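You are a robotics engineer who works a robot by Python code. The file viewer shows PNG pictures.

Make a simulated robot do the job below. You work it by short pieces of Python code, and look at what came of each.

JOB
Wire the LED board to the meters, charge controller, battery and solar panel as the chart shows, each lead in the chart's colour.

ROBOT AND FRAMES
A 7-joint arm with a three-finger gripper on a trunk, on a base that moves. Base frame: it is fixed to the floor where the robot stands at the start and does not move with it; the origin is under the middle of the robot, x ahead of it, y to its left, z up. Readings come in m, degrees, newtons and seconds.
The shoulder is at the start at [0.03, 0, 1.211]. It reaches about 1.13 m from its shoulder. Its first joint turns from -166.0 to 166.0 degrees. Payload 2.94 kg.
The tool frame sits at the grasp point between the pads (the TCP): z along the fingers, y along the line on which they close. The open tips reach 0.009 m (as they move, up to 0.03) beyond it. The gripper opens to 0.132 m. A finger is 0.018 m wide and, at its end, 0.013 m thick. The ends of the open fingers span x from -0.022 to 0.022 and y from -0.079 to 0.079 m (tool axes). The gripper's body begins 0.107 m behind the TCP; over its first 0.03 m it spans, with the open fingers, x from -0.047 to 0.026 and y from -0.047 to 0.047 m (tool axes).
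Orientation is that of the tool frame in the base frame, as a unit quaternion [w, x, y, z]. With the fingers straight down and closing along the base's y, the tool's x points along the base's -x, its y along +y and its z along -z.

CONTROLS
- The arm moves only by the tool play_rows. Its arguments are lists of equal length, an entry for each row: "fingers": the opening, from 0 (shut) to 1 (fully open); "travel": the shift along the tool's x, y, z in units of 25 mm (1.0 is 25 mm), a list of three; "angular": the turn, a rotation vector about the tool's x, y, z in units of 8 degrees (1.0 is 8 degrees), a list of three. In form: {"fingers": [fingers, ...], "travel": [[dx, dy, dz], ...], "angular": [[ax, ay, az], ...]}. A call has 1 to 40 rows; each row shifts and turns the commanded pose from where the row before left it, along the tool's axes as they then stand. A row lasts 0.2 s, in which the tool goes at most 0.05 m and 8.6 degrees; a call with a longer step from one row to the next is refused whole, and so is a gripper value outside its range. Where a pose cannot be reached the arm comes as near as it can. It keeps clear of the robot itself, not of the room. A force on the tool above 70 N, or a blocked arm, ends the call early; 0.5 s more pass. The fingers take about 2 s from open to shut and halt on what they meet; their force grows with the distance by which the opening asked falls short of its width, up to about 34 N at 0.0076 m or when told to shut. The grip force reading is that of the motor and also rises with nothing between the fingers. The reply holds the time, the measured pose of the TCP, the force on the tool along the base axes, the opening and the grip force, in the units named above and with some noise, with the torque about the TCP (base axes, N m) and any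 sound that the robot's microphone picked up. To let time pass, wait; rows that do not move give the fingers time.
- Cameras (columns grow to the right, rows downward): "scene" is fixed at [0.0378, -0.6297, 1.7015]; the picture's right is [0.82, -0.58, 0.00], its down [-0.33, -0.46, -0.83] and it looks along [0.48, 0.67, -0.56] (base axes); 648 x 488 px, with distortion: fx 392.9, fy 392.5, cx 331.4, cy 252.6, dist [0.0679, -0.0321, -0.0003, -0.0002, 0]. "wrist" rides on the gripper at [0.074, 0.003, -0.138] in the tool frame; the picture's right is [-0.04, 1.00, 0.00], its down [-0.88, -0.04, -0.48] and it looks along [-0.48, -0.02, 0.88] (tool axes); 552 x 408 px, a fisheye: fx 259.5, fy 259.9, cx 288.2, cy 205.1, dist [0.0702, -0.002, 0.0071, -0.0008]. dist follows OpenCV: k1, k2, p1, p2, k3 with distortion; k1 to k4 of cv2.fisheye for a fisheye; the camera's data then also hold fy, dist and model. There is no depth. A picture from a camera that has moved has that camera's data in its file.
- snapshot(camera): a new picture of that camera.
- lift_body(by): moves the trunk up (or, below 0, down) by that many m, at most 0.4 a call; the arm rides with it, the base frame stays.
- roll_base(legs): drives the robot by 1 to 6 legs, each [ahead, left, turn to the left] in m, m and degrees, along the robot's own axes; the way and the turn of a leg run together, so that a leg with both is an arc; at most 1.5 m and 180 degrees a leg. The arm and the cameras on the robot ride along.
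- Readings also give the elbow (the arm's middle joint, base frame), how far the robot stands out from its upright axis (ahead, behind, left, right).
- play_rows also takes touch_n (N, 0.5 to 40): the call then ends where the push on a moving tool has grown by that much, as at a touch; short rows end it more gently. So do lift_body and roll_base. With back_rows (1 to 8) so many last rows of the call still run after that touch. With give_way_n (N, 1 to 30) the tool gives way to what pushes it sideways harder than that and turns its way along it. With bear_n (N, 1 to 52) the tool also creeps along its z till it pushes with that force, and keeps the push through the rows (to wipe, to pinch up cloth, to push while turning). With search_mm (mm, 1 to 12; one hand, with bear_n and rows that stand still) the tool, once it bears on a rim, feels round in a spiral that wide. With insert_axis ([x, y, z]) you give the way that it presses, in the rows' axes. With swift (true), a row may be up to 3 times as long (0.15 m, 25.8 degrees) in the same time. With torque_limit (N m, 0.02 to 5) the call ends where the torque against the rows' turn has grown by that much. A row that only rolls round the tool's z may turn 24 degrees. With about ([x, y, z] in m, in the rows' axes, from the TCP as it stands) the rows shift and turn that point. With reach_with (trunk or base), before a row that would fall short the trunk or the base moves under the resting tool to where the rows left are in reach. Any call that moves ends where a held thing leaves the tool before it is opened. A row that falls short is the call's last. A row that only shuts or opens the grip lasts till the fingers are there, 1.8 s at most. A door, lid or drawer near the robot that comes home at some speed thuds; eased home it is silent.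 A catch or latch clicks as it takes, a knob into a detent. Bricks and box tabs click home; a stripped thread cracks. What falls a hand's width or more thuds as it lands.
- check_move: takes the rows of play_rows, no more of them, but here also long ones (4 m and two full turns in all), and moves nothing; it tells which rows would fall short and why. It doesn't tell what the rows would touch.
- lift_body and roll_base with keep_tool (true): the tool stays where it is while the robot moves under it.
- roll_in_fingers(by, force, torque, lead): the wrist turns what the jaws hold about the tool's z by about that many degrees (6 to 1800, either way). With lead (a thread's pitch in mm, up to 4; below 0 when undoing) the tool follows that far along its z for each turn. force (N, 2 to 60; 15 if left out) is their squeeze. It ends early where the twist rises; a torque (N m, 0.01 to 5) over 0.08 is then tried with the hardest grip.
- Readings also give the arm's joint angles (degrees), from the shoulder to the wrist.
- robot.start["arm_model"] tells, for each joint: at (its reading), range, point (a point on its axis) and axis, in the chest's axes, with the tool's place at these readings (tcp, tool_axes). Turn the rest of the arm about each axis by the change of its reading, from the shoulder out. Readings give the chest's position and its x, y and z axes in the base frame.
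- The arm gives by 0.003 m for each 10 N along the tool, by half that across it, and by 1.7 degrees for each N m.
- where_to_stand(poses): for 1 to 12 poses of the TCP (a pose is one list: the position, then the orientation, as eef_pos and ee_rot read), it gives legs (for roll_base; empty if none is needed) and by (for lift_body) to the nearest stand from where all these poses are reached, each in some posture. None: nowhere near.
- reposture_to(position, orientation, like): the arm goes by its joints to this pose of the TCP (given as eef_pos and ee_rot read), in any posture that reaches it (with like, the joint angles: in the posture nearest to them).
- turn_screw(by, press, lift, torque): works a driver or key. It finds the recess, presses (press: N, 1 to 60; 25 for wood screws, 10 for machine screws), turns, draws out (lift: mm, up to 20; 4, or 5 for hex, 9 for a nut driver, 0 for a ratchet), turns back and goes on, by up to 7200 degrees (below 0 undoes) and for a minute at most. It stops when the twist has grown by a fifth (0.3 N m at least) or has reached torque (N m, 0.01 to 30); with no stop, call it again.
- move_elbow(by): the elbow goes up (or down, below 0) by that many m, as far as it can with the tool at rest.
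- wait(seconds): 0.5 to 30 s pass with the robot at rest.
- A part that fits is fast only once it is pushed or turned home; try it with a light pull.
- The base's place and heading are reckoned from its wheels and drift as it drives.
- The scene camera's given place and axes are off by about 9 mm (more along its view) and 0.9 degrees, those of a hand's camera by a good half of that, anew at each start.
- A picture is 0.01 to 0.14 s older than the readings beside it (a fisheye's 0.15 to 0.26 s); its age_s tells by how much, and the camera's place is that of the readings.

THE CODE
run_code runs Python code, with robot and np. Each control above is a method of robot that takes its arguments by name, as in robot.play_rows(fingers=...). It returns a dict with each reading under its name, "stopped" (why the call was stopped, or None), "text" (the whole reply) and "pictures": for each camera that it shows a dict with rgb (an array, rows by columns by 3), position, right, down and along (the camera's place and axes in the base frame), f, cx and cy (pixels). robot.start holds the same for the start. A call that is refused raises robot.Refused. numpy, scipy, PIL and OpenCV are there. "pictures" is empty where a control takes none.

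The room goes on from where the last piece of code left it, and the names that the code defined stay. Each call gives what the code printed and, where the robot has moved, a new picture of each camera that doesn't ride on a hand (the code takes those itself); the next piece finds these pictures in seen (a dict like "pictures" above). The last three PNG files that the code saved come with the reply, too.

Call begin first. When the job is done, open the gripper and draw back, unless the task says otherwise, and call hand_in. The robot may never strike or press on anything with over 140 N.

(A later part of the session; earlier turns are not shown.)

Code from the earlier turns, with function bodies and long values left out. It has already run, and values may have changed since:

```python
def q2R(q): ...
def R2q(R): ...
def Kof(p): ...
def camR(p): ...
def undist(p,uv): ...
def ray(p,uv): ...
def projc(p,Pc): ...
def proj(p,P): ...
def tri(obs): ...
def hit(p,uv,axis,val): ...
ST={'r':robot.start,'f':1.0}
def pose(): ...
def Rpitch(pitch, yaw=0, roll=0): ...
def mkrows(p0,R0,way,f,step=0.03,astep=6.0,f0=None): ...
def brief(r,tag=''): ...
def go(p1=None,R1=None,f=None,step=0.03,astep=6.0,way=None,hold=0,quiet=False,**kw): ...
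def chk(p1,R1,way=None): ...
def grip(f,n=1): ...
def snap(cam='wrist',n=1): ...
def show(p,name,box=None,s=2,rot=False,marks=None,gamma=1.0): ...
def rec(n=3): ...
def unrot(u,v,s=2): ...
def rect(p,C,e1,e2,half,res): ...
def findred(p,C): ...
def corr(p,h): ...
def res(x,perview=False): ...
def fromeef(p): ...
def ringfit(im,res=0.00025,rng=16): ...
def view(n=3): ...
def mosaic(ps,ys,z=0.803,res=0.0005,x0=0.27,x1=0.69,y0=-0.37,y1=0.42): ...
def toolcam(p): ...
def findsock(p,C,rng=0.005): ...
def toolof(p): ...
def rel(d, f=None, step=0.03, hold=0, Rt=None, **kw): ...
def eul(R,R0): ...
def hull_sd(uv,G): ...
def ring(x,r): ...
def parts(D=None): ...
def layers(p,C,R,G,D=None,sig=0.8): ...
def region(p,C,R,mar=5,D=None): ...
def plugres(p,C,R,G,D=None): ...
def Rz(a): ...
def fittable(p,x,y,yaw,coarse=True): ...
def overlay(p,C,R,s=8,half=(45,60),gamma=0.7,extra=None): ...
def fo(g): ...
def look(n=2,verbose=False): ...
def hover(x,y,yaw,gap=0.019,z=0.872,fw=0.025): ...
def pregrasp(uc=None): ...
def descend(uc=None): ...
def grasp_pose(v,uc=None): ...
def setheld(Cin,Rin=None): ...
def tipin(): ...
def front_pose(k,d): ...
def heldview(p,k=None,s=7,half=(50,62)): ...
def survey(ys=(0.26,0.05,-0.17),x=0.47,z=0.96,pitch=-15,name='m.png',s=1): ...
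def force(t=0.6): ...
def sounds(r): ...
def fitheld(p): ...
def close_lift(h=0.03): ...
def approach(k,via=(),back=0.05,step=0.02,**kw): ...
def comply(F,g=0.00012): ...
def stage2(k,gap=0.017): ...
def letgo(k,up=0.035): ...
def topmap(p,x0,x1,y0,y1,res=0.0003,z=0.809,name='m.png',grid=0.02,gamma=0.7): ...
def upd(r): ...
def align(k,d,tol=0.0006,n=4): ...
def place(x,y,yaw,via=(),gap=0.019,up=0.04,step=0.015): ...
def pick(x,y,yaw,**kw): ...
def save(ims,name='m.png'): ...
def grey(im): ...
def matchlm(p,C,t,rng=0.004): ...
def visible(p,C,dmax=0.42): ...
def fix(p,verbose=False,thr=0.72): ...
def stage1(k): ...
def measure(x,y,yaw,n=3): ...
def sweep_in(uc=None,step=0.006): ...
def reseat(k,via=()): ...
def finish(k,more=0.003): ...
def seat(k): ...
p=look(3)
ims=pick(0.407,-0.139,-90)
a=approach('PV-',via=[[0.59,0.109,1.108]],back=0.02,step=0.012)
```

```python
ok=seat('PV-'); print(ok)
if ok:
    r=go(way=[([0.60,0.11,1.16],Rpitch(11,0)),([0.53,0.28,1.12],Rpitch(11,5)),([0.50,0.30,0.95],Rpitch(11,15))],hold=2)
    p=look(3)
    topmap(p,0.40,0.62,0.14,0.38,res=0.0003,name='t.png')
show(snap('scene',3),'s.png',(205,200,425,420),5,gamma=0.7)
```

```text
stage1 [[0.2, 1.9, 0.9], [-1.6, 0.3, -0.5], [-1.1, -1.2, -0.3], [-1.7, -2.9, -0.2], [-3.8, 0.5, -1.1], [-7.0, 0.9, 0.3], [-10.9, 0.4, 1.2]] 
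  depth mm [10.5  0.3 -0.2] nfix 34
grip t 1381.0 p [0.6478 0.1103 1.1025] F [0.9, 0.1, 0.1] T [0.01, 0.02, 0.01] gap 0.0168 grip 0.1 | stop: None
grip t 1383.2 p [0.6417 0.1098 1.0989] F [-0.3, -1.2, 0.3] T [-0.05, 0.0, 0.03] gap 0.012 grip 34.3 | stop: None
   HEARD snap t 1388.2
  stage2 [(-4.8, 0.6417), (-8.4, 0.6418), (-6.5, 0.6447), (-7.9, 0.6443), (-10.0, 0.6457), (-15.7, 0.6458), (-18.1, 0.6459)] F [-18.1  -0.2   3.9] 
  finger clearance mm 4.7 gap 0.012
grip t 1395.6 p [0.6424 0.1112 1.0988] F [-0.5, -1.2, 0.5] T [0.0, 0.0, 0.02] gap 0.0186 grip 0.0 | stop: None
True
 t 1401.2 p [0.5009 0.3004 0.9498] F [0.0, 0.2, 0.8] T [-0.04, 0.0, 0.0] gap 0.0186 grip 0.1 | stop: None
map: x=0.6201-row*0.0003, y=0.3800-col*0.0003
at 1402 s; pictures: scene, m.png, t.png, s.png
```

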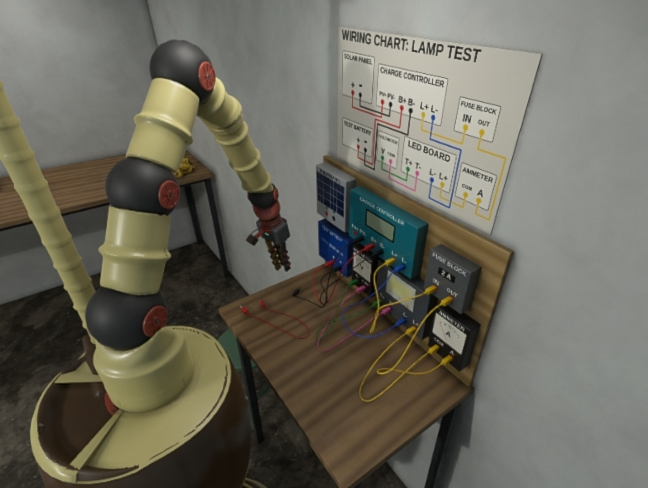

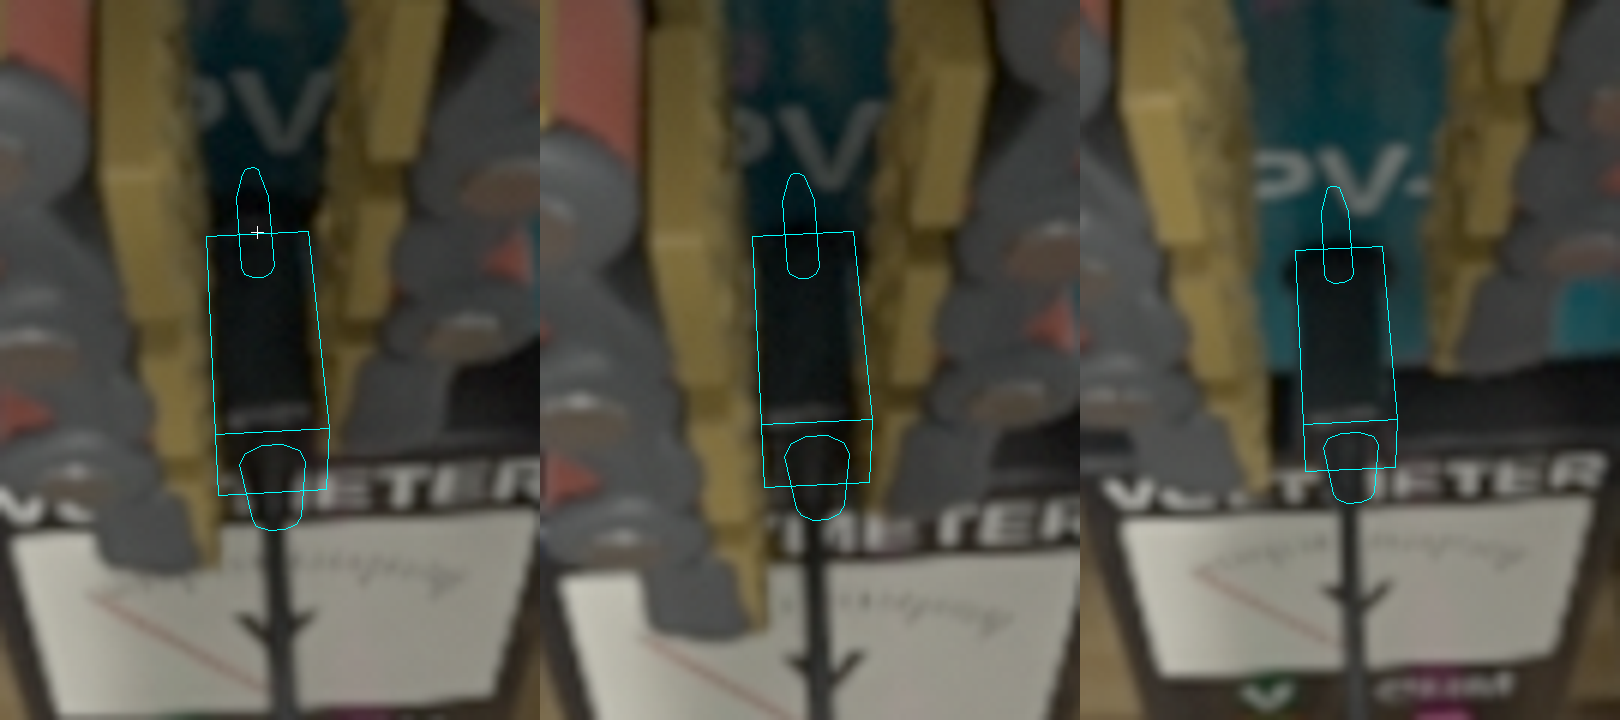

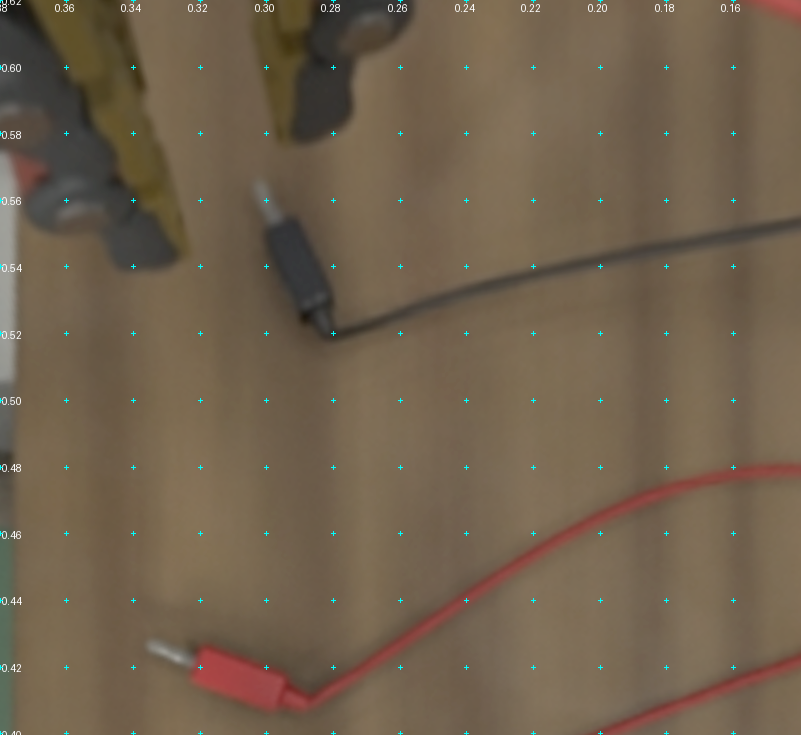

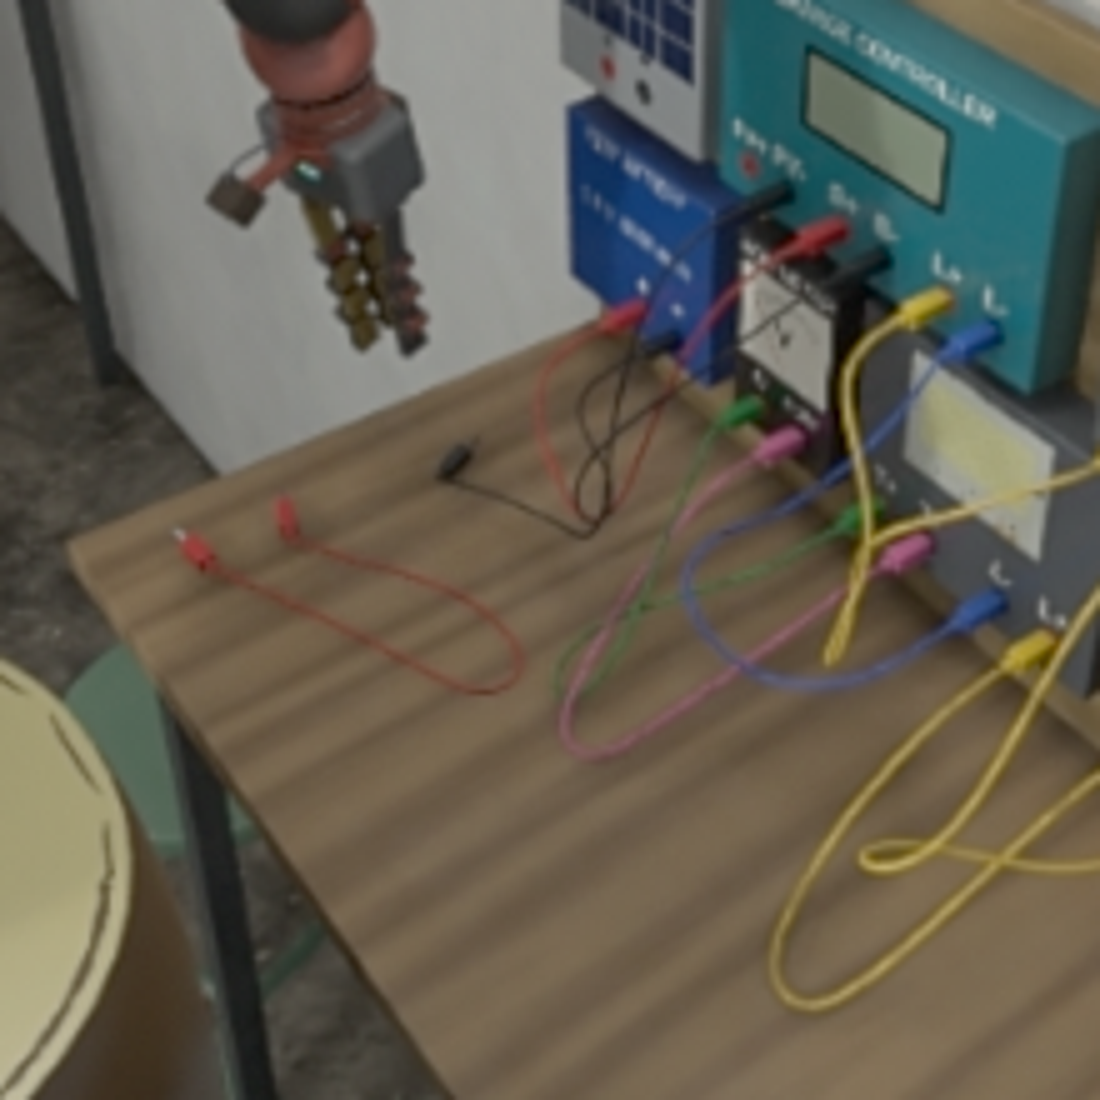

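```python
r=go([0.52,0.285,0.91],Rpitch(11,24),step=0.02)
ims=pick(0.541,0.291,24,fw=0.012)
print(ST['plug'], ST['r']['joint angles'])
if ims is not None: save(ims)
```

```text
t 1402.8 p [0.5197 0.2843 0.9104] F [0.1, -0.2, 0.4] T [-0.01, 0.0, 0.0] gap 0.0186 grip 0.1 | stop: None
plug [ 0.5409  0.2913 25.8815] rms 4.7 nfix 3
pregrasp err mm [ 0.1 -1.2  0.3] nfix 3
 t 1410.2 p [0.53   0.2901 0.8321] F [1.6, 0.3, 0.4] T [0.01, 0.02, -0.02] gap 0.0186 grip 0.1 | stop: stopped in row 16: the force on the tool changed by as much as was asked; the commanded pose now lies on the row's line, as far along as the tool got
down err mm [-1.7  1.1 -0.3] eef z 0.8321
grip t 1412.3 p [0.5305 0.2901 0.8323] F [0.9, -0.2, -0.2] T [0.03, 0.02, 0.01] gap 0.0119 grip 34.1 | stop: None
held: du mm -1.0 rms 6.2 gap 0.0119
[ 0.5409  0.2913 25.8815] [-30.6, 39.5, 8.9, 110.9, -5.8, 9.7, 10.6]
at 1414 s; pictures: scene, m.png
```

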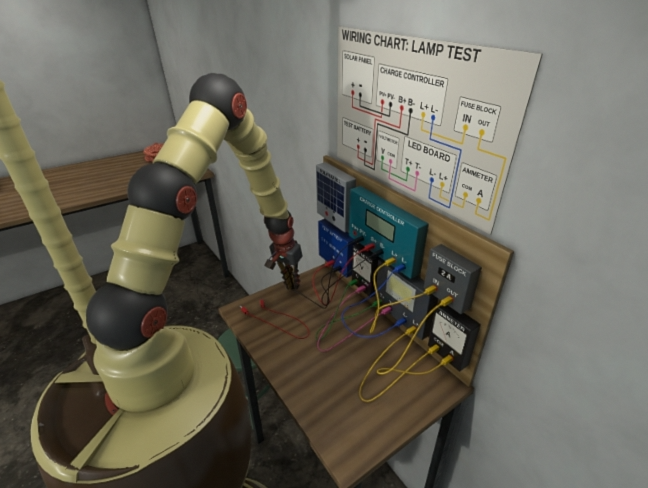

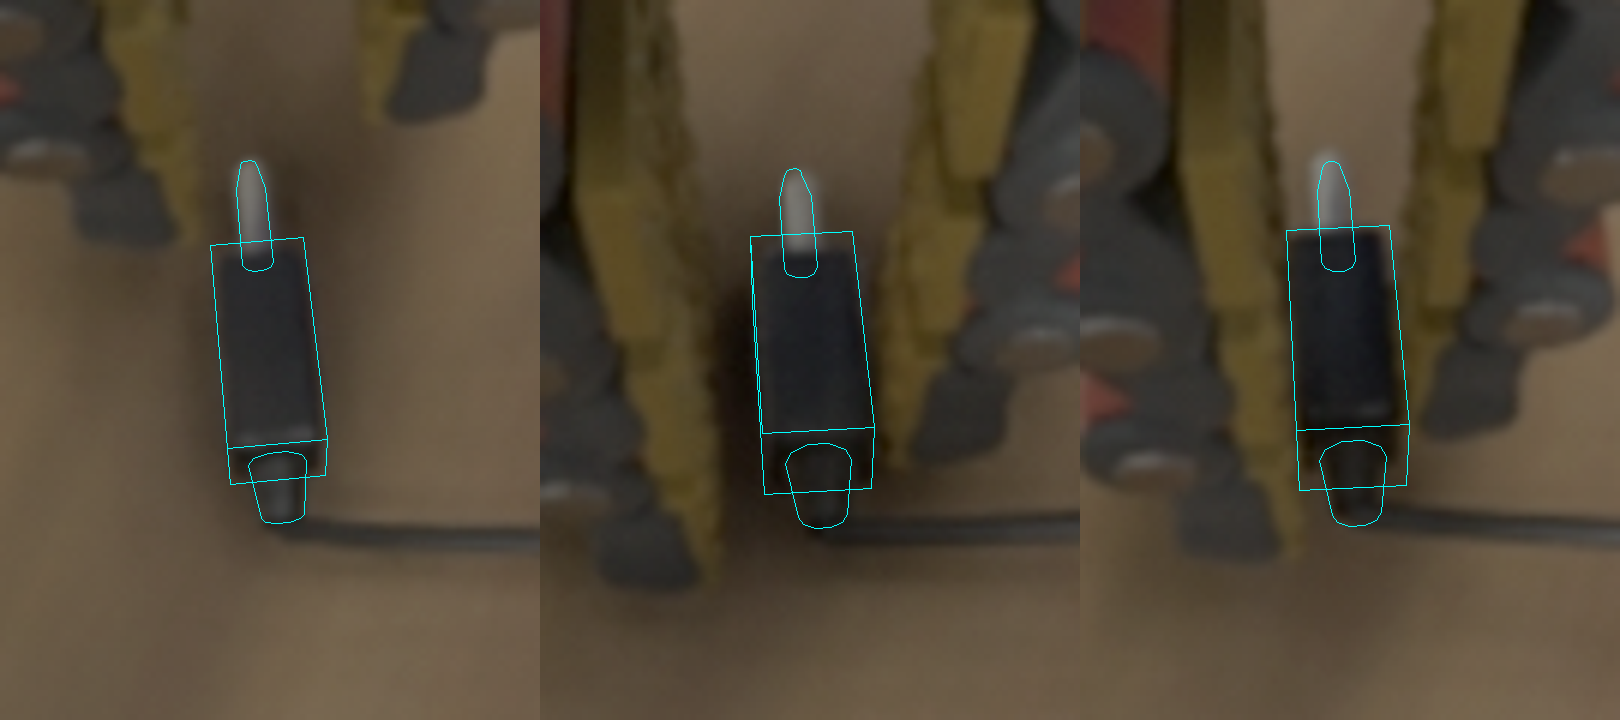

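```python
r=go(way=[([0.46,0.29,0.90],Rpitch(8,15)),([0.45,0.28,1.02],Rpitch(11,5)),([0.51,0.26,1.10],Rpitch(11,0))],step=0.012,astep=4)
a=approach('sol-',via=[[0.57,0.257,1.108]],back=0.02,step=0.012)
show(snap('scene',3),'s.png',(255,170,425,360),6,gamma=0.7)
save([a])
```

```text
t 1419.7 p [0.51   0.2589 1.0994] F [0.5, 0.1, 0.0] T [0.0, 0.0, -0.03] gap 0.0119 grip 34.3 | stop: None
  joints [-25.1, 26.9, 1.1, 99.8, -6.9, 42.1, 29.8] F [0.0, -0.7, -1.4]
  align sol- tip err mm [7.  1.3 0. ] deg [-0.1  0.2 -0.1] nfix 25
  align sol- tip err mm [-0.   0.2 -0.7] deg [-0.   0.2 -0. ] nfix 24
  align sol- tip err mm [-0.2  0.2 -0.7] deg [-0.1  0.2 -0. ] nfix 23
  align sol- tip err mm [ 0.1 -0.1  0.3] deg [-0.   0.2 -0. ] nfix 24
at 1427 s; pictures: scene, s.png, m.png
```

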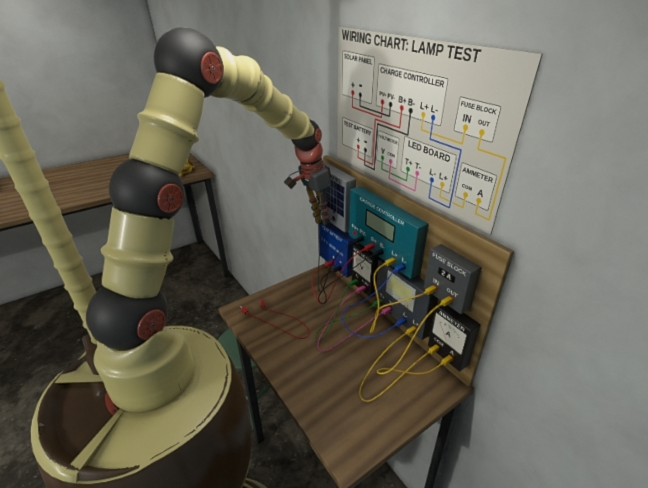

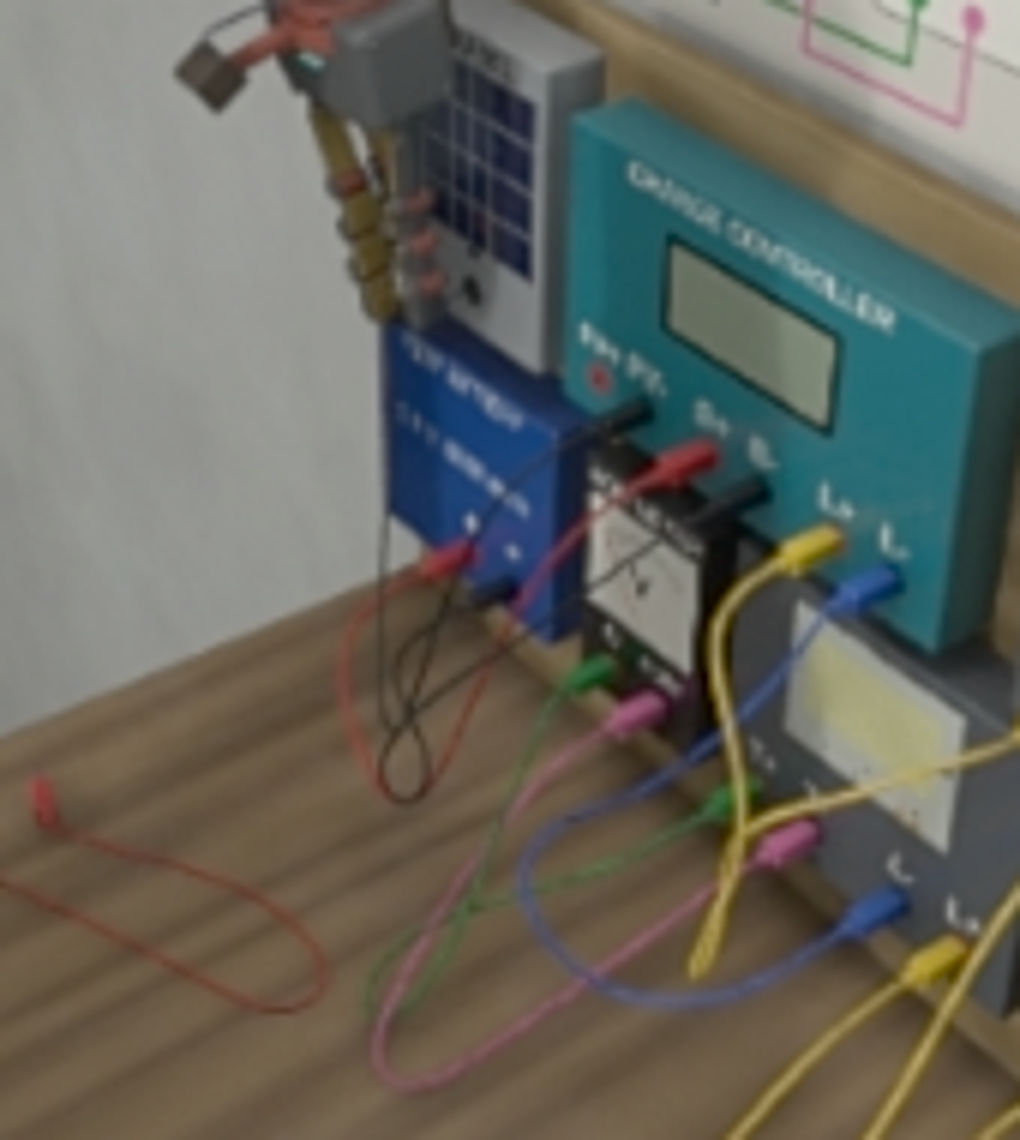

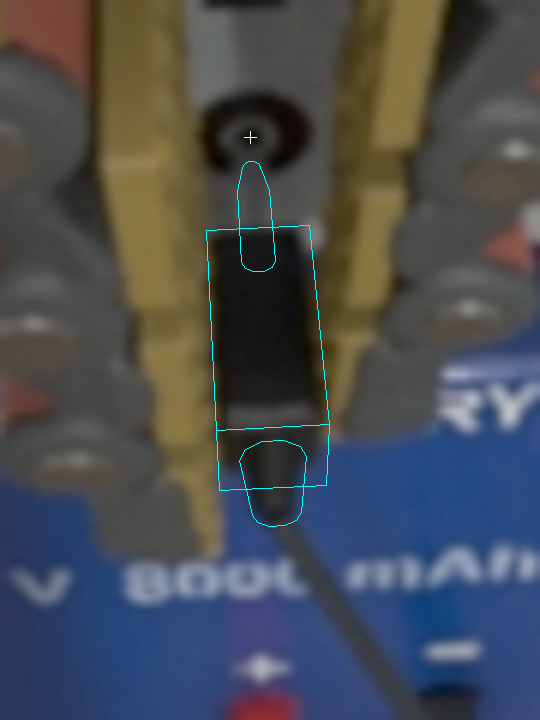

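```python
ok=seat('sol-'); print(ok)
if ok:
    r=go(way=[([0.59,0.26,1.15],Rpitch(11,0)),([0.46,0.28,1.10],Rpitch(8,15)),([0.40,0.27,0.95],Rpitch(8,65))],hold=2)
    p=look(3); print(ST['r']['joint angles'])
    topmap(p,0.28,0.52,0.16,0.39,res=0.0003,name='t.png')
show(snap('scene',3),'s.png',(205,180,425,400),5,gamma=0.7)
```

```text
stage1 [[0.8, -2.0, 0.0], [-1.3, 0.3, 1.1], [-3.3, 0.6, 0.7], [-1.4, -1.8, 0.1], [-4.0, -1.5, 0.2], [-6.9, -0.1, 0.3]] 
  depth mm [ 9.4 -0.   0.1] nfix 22
grip t 1440.0 p [0.6481 0.2572 1.1011] F [0.3, -0.4, 0.2] T [-0.03, -0.03, -0.02] gap 0.0173 grip 0.0 | stop: None
grip t 1442.3 p [0.6414 0.2562 1.0991] F [-0.3, 1.1, 0.5] T [0.0, 0.05, 0.09] gap 0.0121 grip 34.0 | stop: None
   HEARD snap t 1448.8
  stage2 [(-3.3, 0.6415), (-7.1, 0.6416), (-8.7, 0.6417), (-10.3, 0.6411), (-6.3, 0.6445), (-7.6, 0.646), (-11.4, 0.6462), (-15.9, 0.6463), (-21.0, 0.6464)] F [-21.    1.9   3.6] 
  finger clearance mm 3.6 gap 0.0121
grip t 1457.6 p [0.6443 0.2562 1.0993] F [0.4, 0.3, 0.0] T [0.02, 0.02, 0.0] gap 0.019 grip 0.0 | stop: None
True
 t 1463.0 p [0.4031 0.2696 0.9522] F [-0.1, -0.3, 0.1] T [0.01, 0.0, 0.0] gap 0.019 grip 0.1 | stop: None
[-33.4, 16.3, 18.7, 122.1, 15.0, 16.7, -45.8]
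map: x=0.5200-row*0.0003, y=0.3899-col*0.0003
at 1463 s; pictures: scene, m.png, t.png, s.png
```

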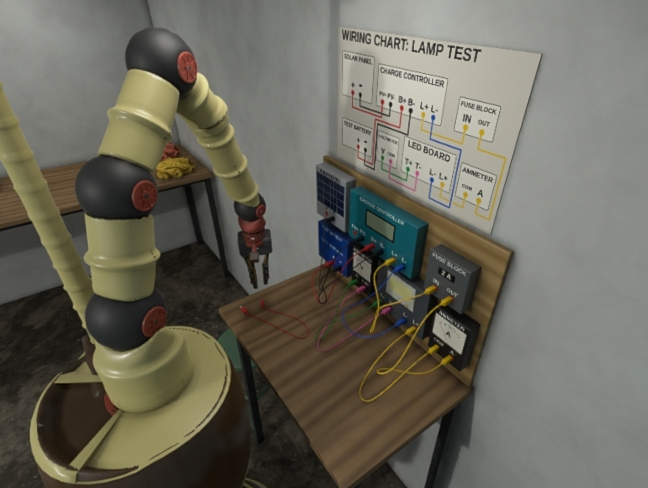

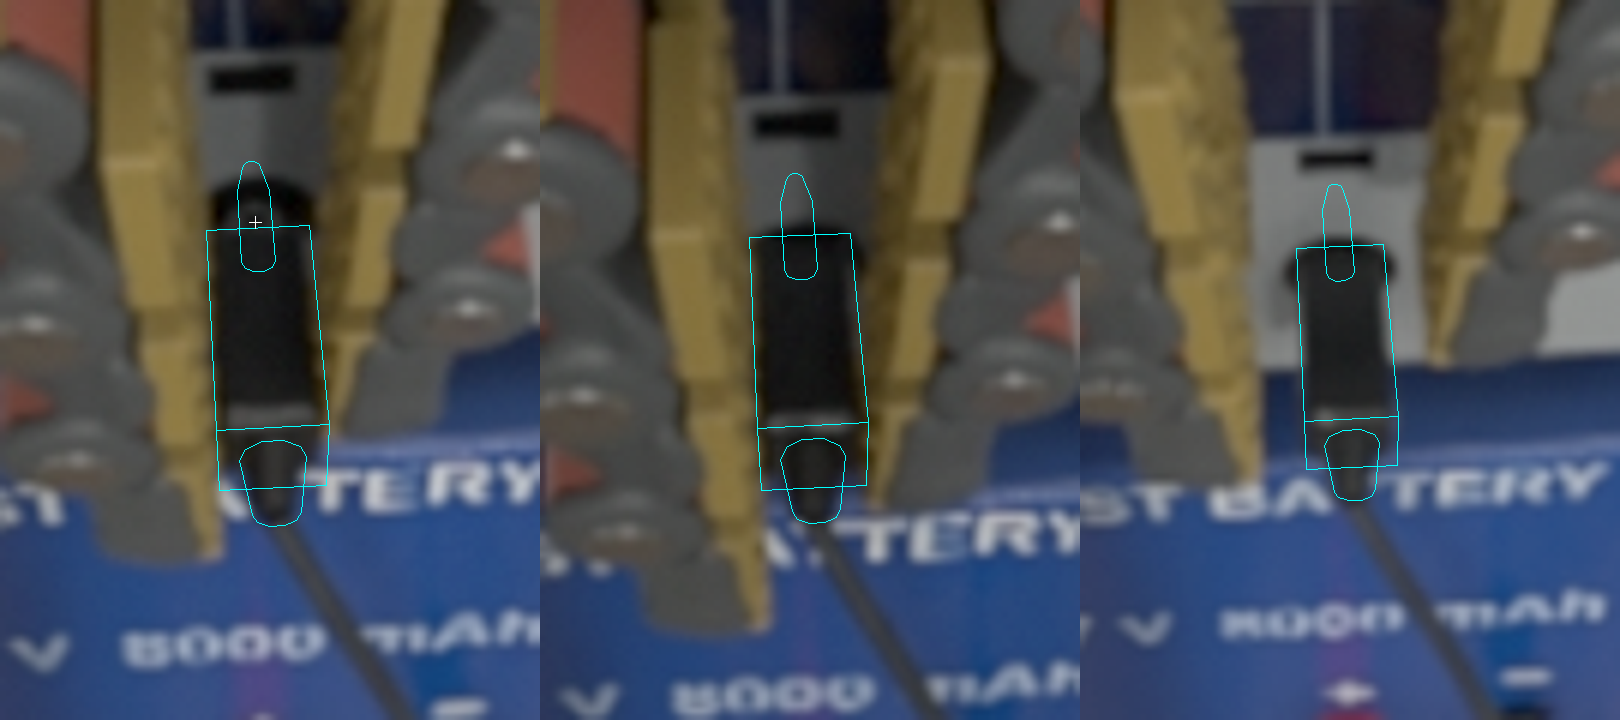

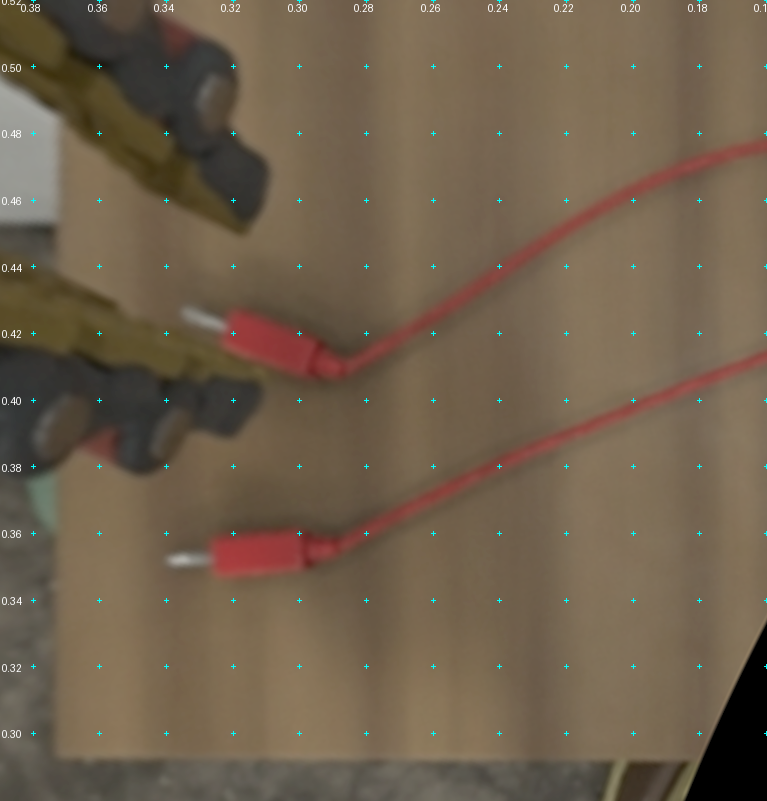

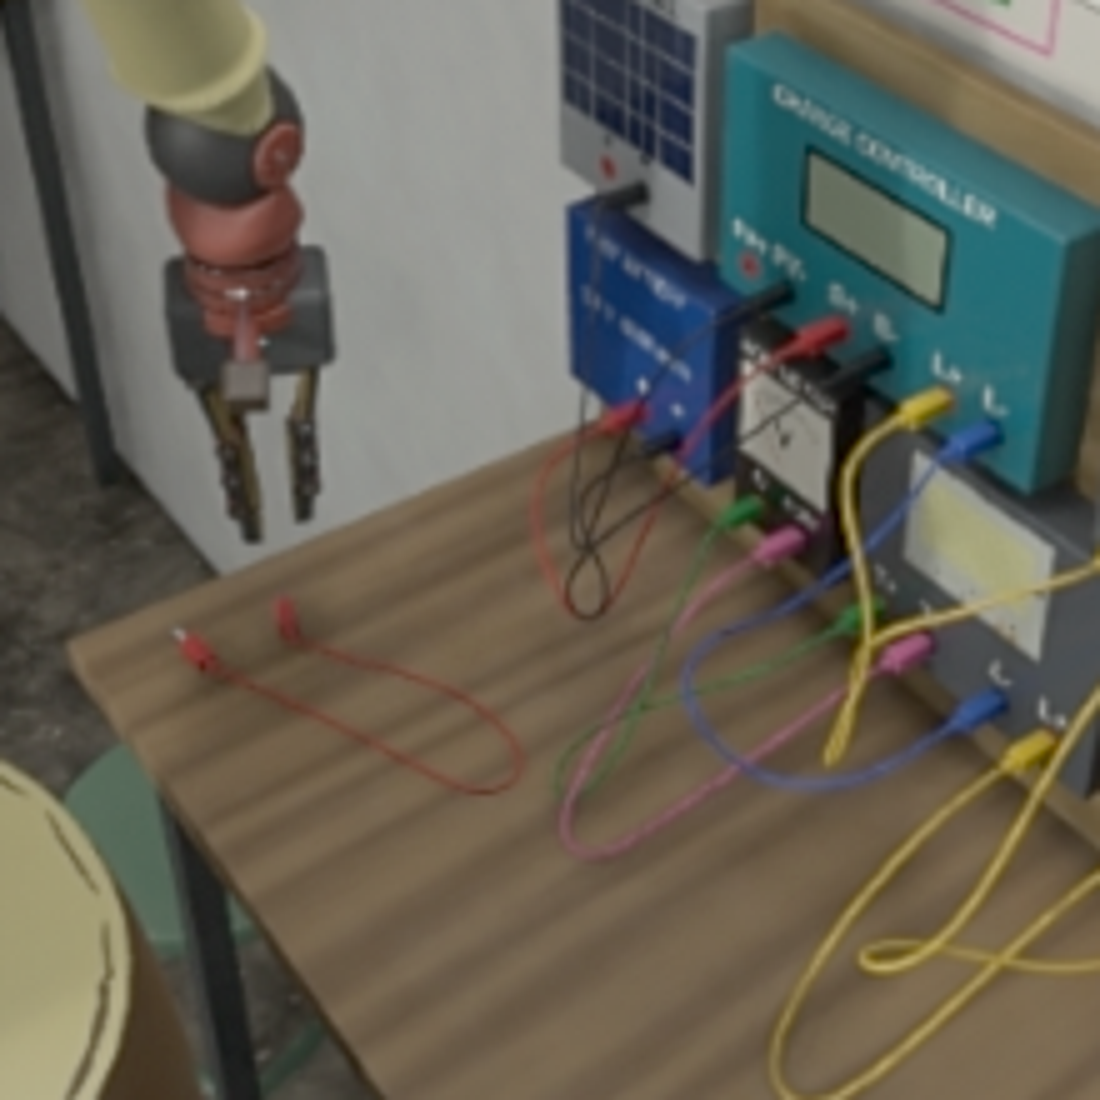

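```python
ims=pick(0.417,0.308,70,fw=0.02)
print(ST['plug'], ST['r']['joint angles'])
if ims is not None:
    out=place(0.515,0.315,50,via=[[0.47,0.31,0.862,60]],step=0.008)
    r=go(way=[([0.48,0.30,0.92],Rpitch(11,55)),([0.36,0.28,0.93],Rpitch(8,90))],hold=2)
    p=look(3); print(ST['r']['joint angles'])
    topmap(p,0.28,0.56,0.16,0.39,res=0.0003,name='t.png')
show(snap('scene',3),'s.png',(205,180,425,400),5,gamma=0.7)
```

```text
plug [ 0.4174  0.3081 69.4543] rms 7.3 nfix 1
pregrasp err mm [ 0.1  3.2 -0.3] nfix 0
 t 1470.3 p [0.4132 0.3033 0.8329] F [0.1, -0.5, 3.2] T [-0.05, 0.07, 0.01] gap 0.019 grip 0.0 | stop: stopped in row 14: the force on the tool changed by as much as was asked; the commanded pose now lies on the row's line, as far along as the tool got
down err mm [ 0.7  3.4 -0.8] eef z 0.833
grip t 1471.9 p [0.4126 0.3019 0.8328] F [0.2, 0.6, -0.6] T [-0.03, 0.01, 0.01] gap 0.012 grip 34.2 | stop: None
held: du mm -0.5 rms 5.2 gap 0.012
[ 0.4174  0.3081 69.4543] [-34.8, 19.3, 37.2, 107.2, 42.0, 9.5, -75.7]
 t 1479.4 p [0.509  0.3095 0.8323] F [0.3, 0.3, 1.8] T [0.03, 0.04, -0.01] gap 0.012 grip 33.9 | stop: stopped in row 8: the force on the tool changed by as much as was asked; the commanded pose now lies on the row's line, as far along as the tool got
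grip t 1480.4 p [0.5089 0.3094 0.8327] F [-0.5, -0.4, 2.5] T [-0.01, 0.06, 0.03] gap 0.0193 grip 0.1 | stop: None
 t 1484.5 p [0.3618 0.2799 0.9295] F [0.0, 0.4, 0.3] T [-0.02, 0.01, -0.01] gap 0.0193 grip 0.1 | stop: None
[-36.0, 14.1, 26.0, 120.8, 25.7, 15.4, -78.8]
map: x=0.5601-row*0.0003, y=0.3899-col*0.0003
at 1485 s; pictures: scene, t.png, s.png
```

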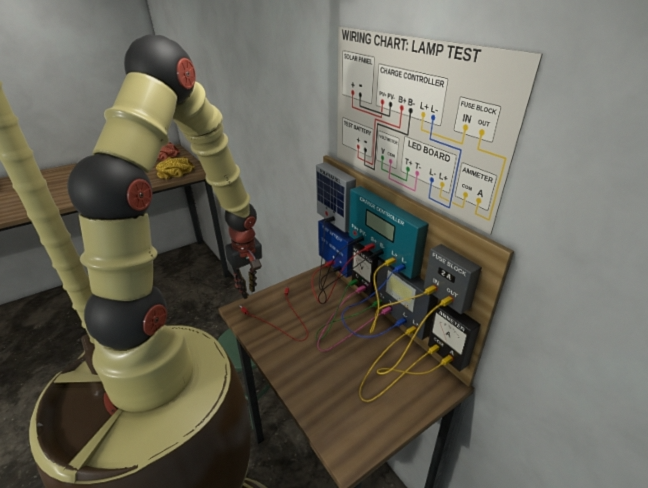

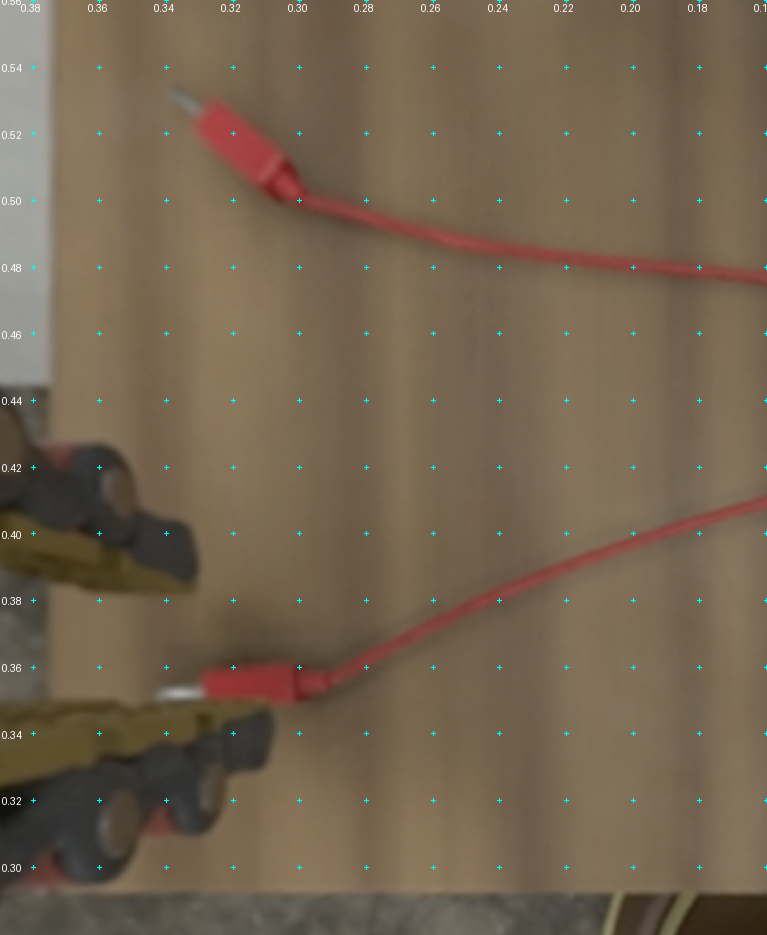

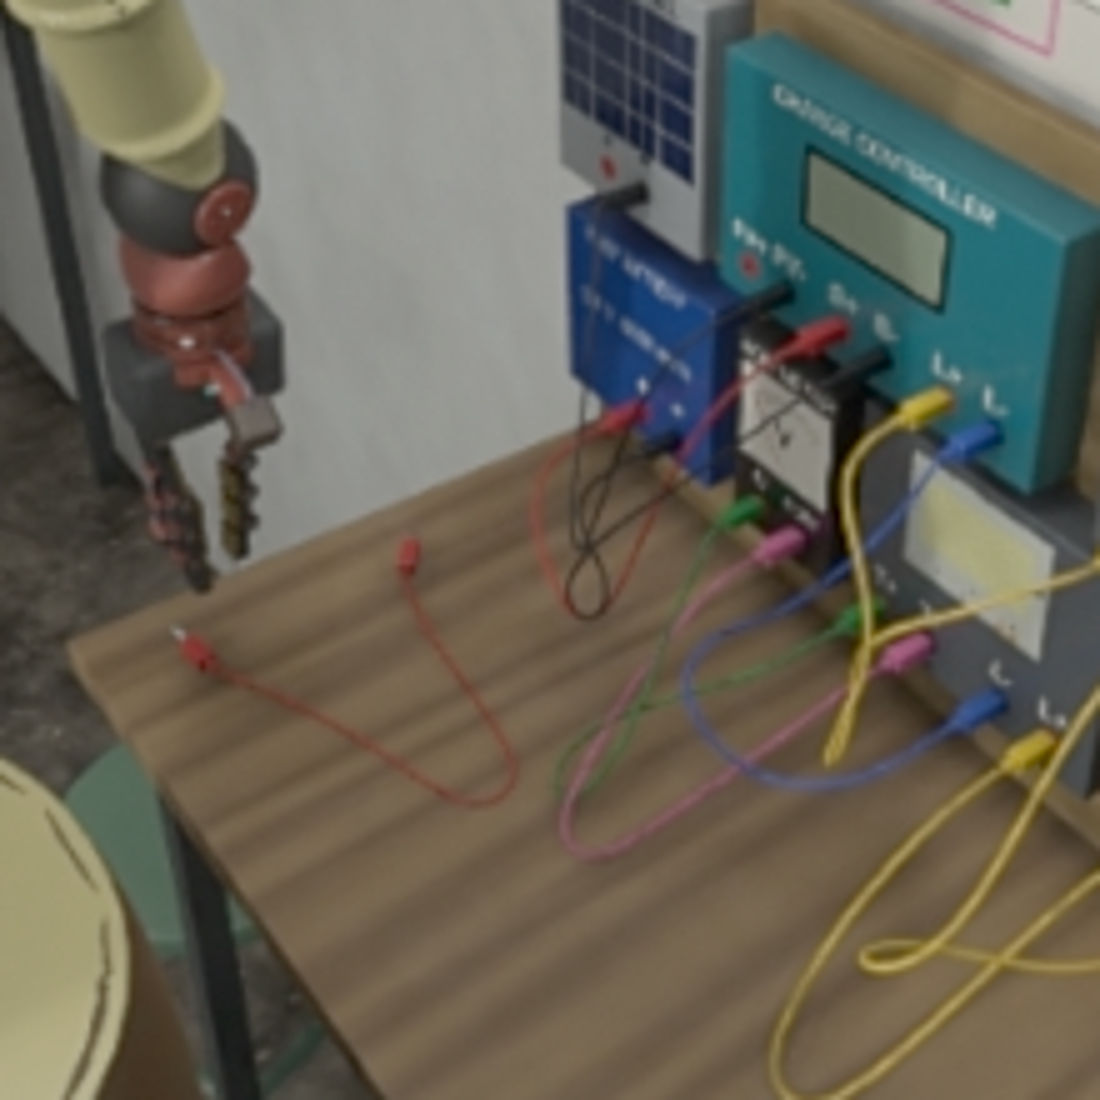

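```python
ims=pick(0.354,0.314,94,fw=0.02)
print(ST['plug'], ST['r']['joint angles'])
if ims is not None: save(ims)
```

```text
plug [ 0.3541  0.3134 94.8855] rms 7.7 nfix 0
pregrasp err mm [0.3 0.5 0.3] nfix 0
 t 1492.2 p [0.3528 0.3055 0.8316] F [0.2, 1.6, 2.5] T [0.0, 0.03, -0.02] gap 0.0189 grip 0.0 | stop: stopped in row 16: the force on the tool changed by as much as was asked; the commanded pose now lies on the row's line, as far along as the tool got
down err mm [-0.5  2.3  0.8] eef z 0.8316
grip t 1493.8 p [0.3533 0.3053 0.8312] F [0.4, 0.4, 0.2] T [0.0, 0.0, -0.02] gap 0.0122 grip 33.9 | stop: None
held: du mm -1.5 rms 8.0 gap 0.0122
[ 0.3541  0.3134 94.8855] [-37.9, 12.8, 45.3, 106.8, 46.7, 12.5, -102.4]
at 1495 s; pictures: scene, m.png
```

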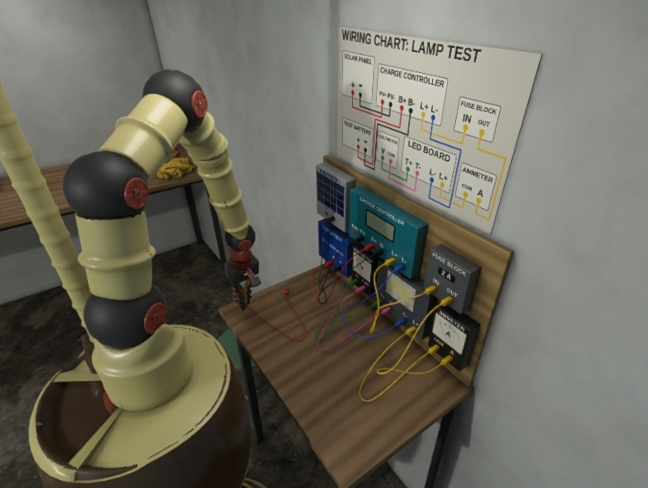

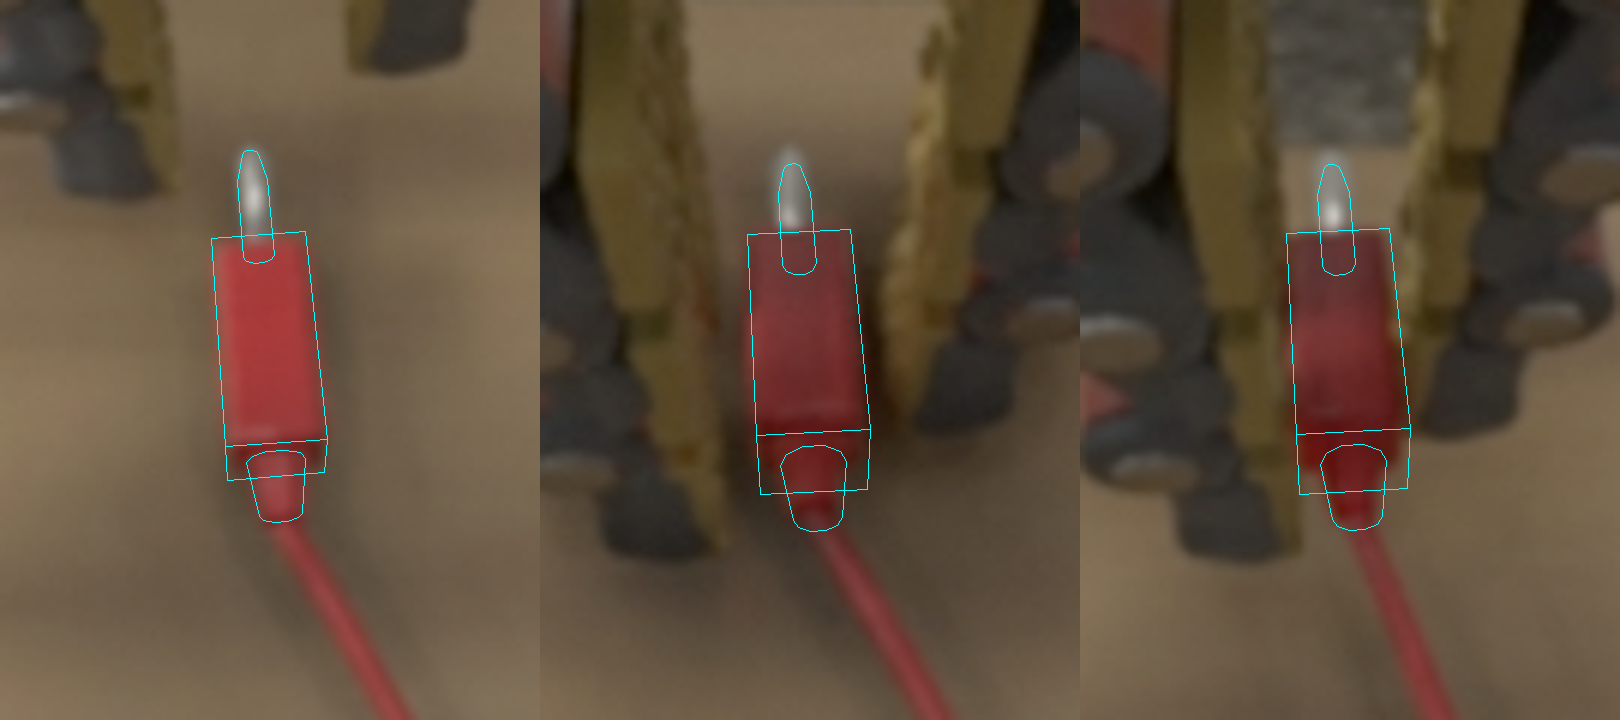

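```python
r=go(way=[([0.37,0.28,0.96],Rpitch(11,72)),([0.43,0.22,1.07],Rpitch(11,38)),([0.52,0.16,1.112],Rpitch(11,5)),([0.56,0.15,1.112],Rpitch(11,0))],step=0.01,astep=4)
a=approach('PV+',via=[[0.59,0.148,1.11]],back=0.02,step=0.012)
show(snap('scene',3),'s.png',(255,170,425,360),6,gamma=0.7)
save([a])
```

```text
t 1504.7 p [0.5609 0.1477 1.1105] F [-0.5, -0.4, 0.4] T [-0.01, 0.01, 0.03] gap 0.0122 grip 34.3 | stop: None
  joints [-15.2, 21.3, 4.7, 104.6, -5.0, 38.4, 18.8] F [0.1, -0.2, -1.1]
  align PV+ tip err mm [ 8.5 -1.1 -0.8] deg [ 0.2  0.2 -0.1] nfix 26
  align PV+ tip err mm [-0.9  0.6  0. ] deg [ 0.3  0.1 -0.1] nfix 29
  align PV+ tip err mm [-0.   0.5  0. ] deg [ 0.3  0.1 -0.1] nfix 28
at 1510 s; pictures: scene, s.png, m.png
```

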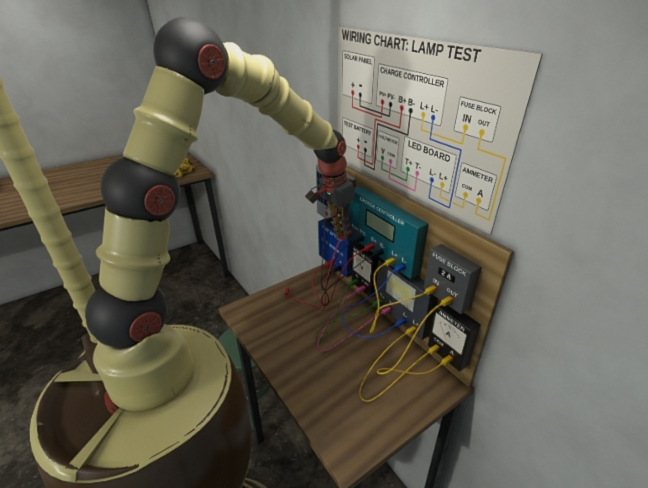

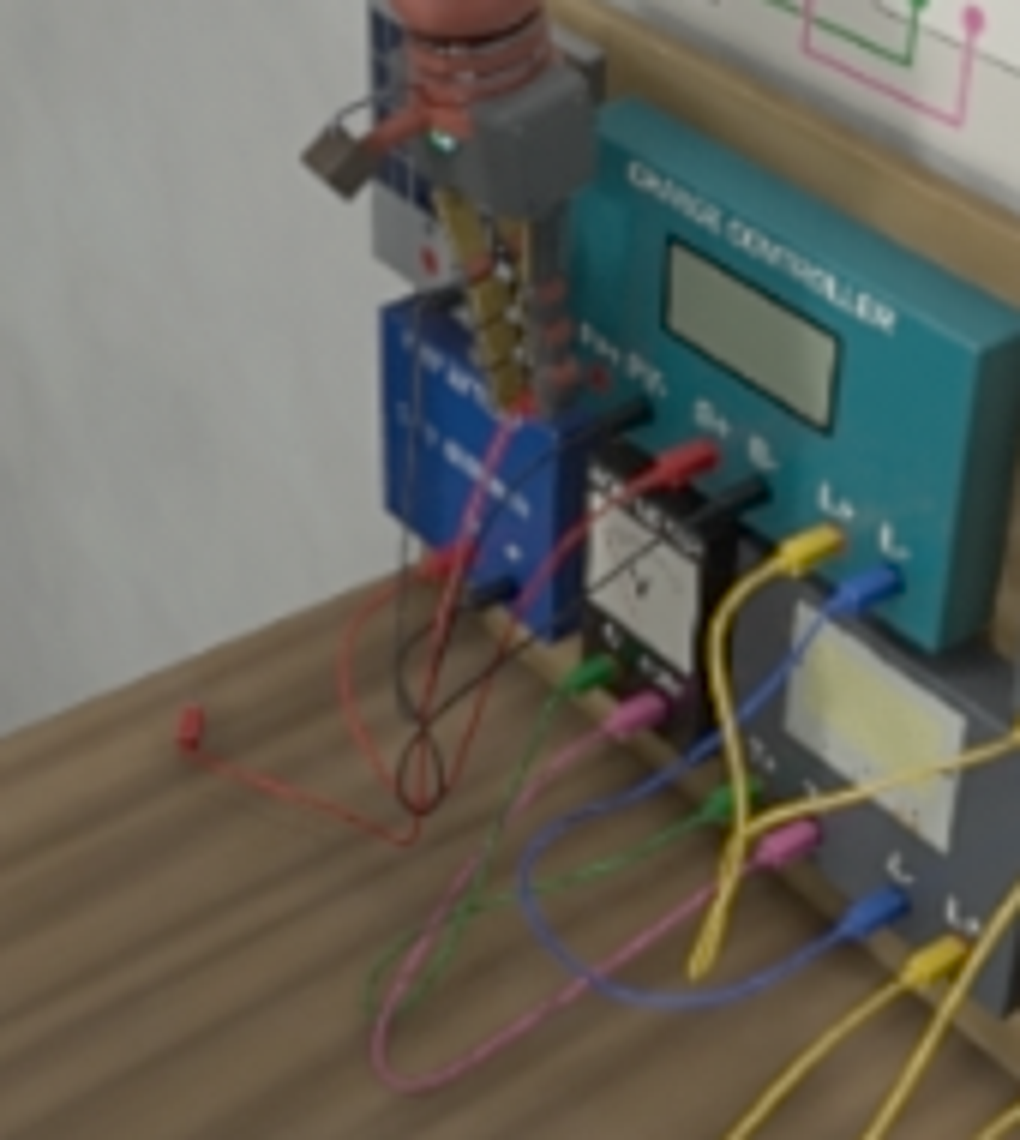

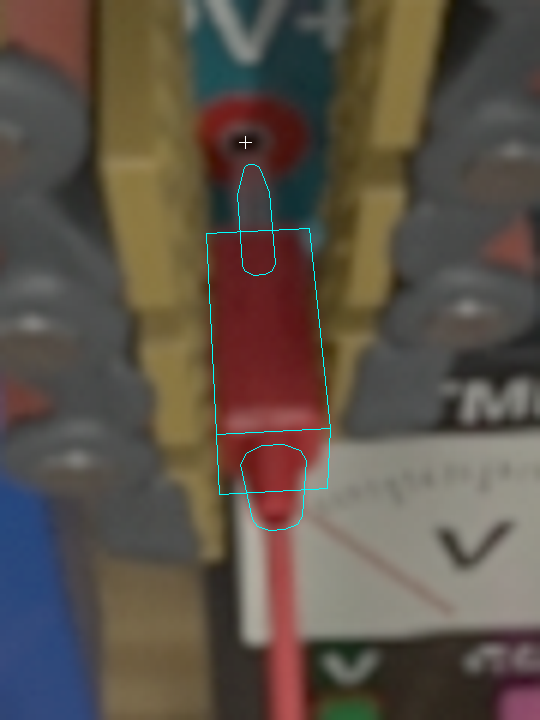

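```python
ok=seat('PV+'); print(ok)
if ok:
    r=go(way=[([0.60,0.147,1.16],Rpitch(11,0)),([0.51,0.29,1.12],Rpitch(11,15)),([0.48,0.31,0.95],Rpitch(11,35))],hold=2)
    p=look(3)
    topmap(p,0.40,0.62,0.14,0.38,res=0.0003,name='t.png')
show(snap('scene',3),'s.png',(225,180,425,380),5,gamma=0.7)
```

```text
stage1 [[-0.3, -0.6, 1.1], [-0.6, -1.1, 1.6], [-4.3, 2.0, -0.5], [-2.1, -0.1, 0.9], [-2.4, -1.6, 0.2]] 
  depth mm [ 7.8  0.1 -0.5] nfix 21
grip t 1521.5 p [0.647  0.1463 1.1015] F [-0.6, -0.1, 0.8] T [-0.01, -0.03, -0.02] gap 0.017 grip 0.1 | stop: None
grip t 1523.9 p [0.6388 0.147  1.0982] F [0.0, 1.6, 1.9] T [0.04, -0.07, 0.07] gap 0.0121 grip 33.8 | stop: None
   HEARD snap t 1531.6
  stage2 [(-2.7, 0.6389), (-5.0, 0.639), (-6.1, 0.6402), (-9.2, 0.6402), (-10.4, 0.6404), (-7.7, 0.6445), (-11.8, 0.6455), (-14.5, 0.6456), (-14.7, 0.6456), (-19.0, 0.6457)] F [-19.    0.8   3.7] 
  finger clearance mm 4.0 gap 0.0121
grip t 1540.3 p [0.6447 0.1474 1.0994] F [0.3, -0.3, -0.2] T [0.01, -0.02, 0.0] gap 0.0189 grip 0.0 | stop: None
True
 t 1545.8 p [0.481  0.3068 0.9518] F [0.2, -0.9, -0.7] T [0.01, 0.01, 0.03] gap 0.0189 grip 0.1 | stop: None
map: x=0.6201-row*0.0003, y=0.3800-col*0.0003
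at 1546 s; pictures: scene, m.png, t.png, s.png
```

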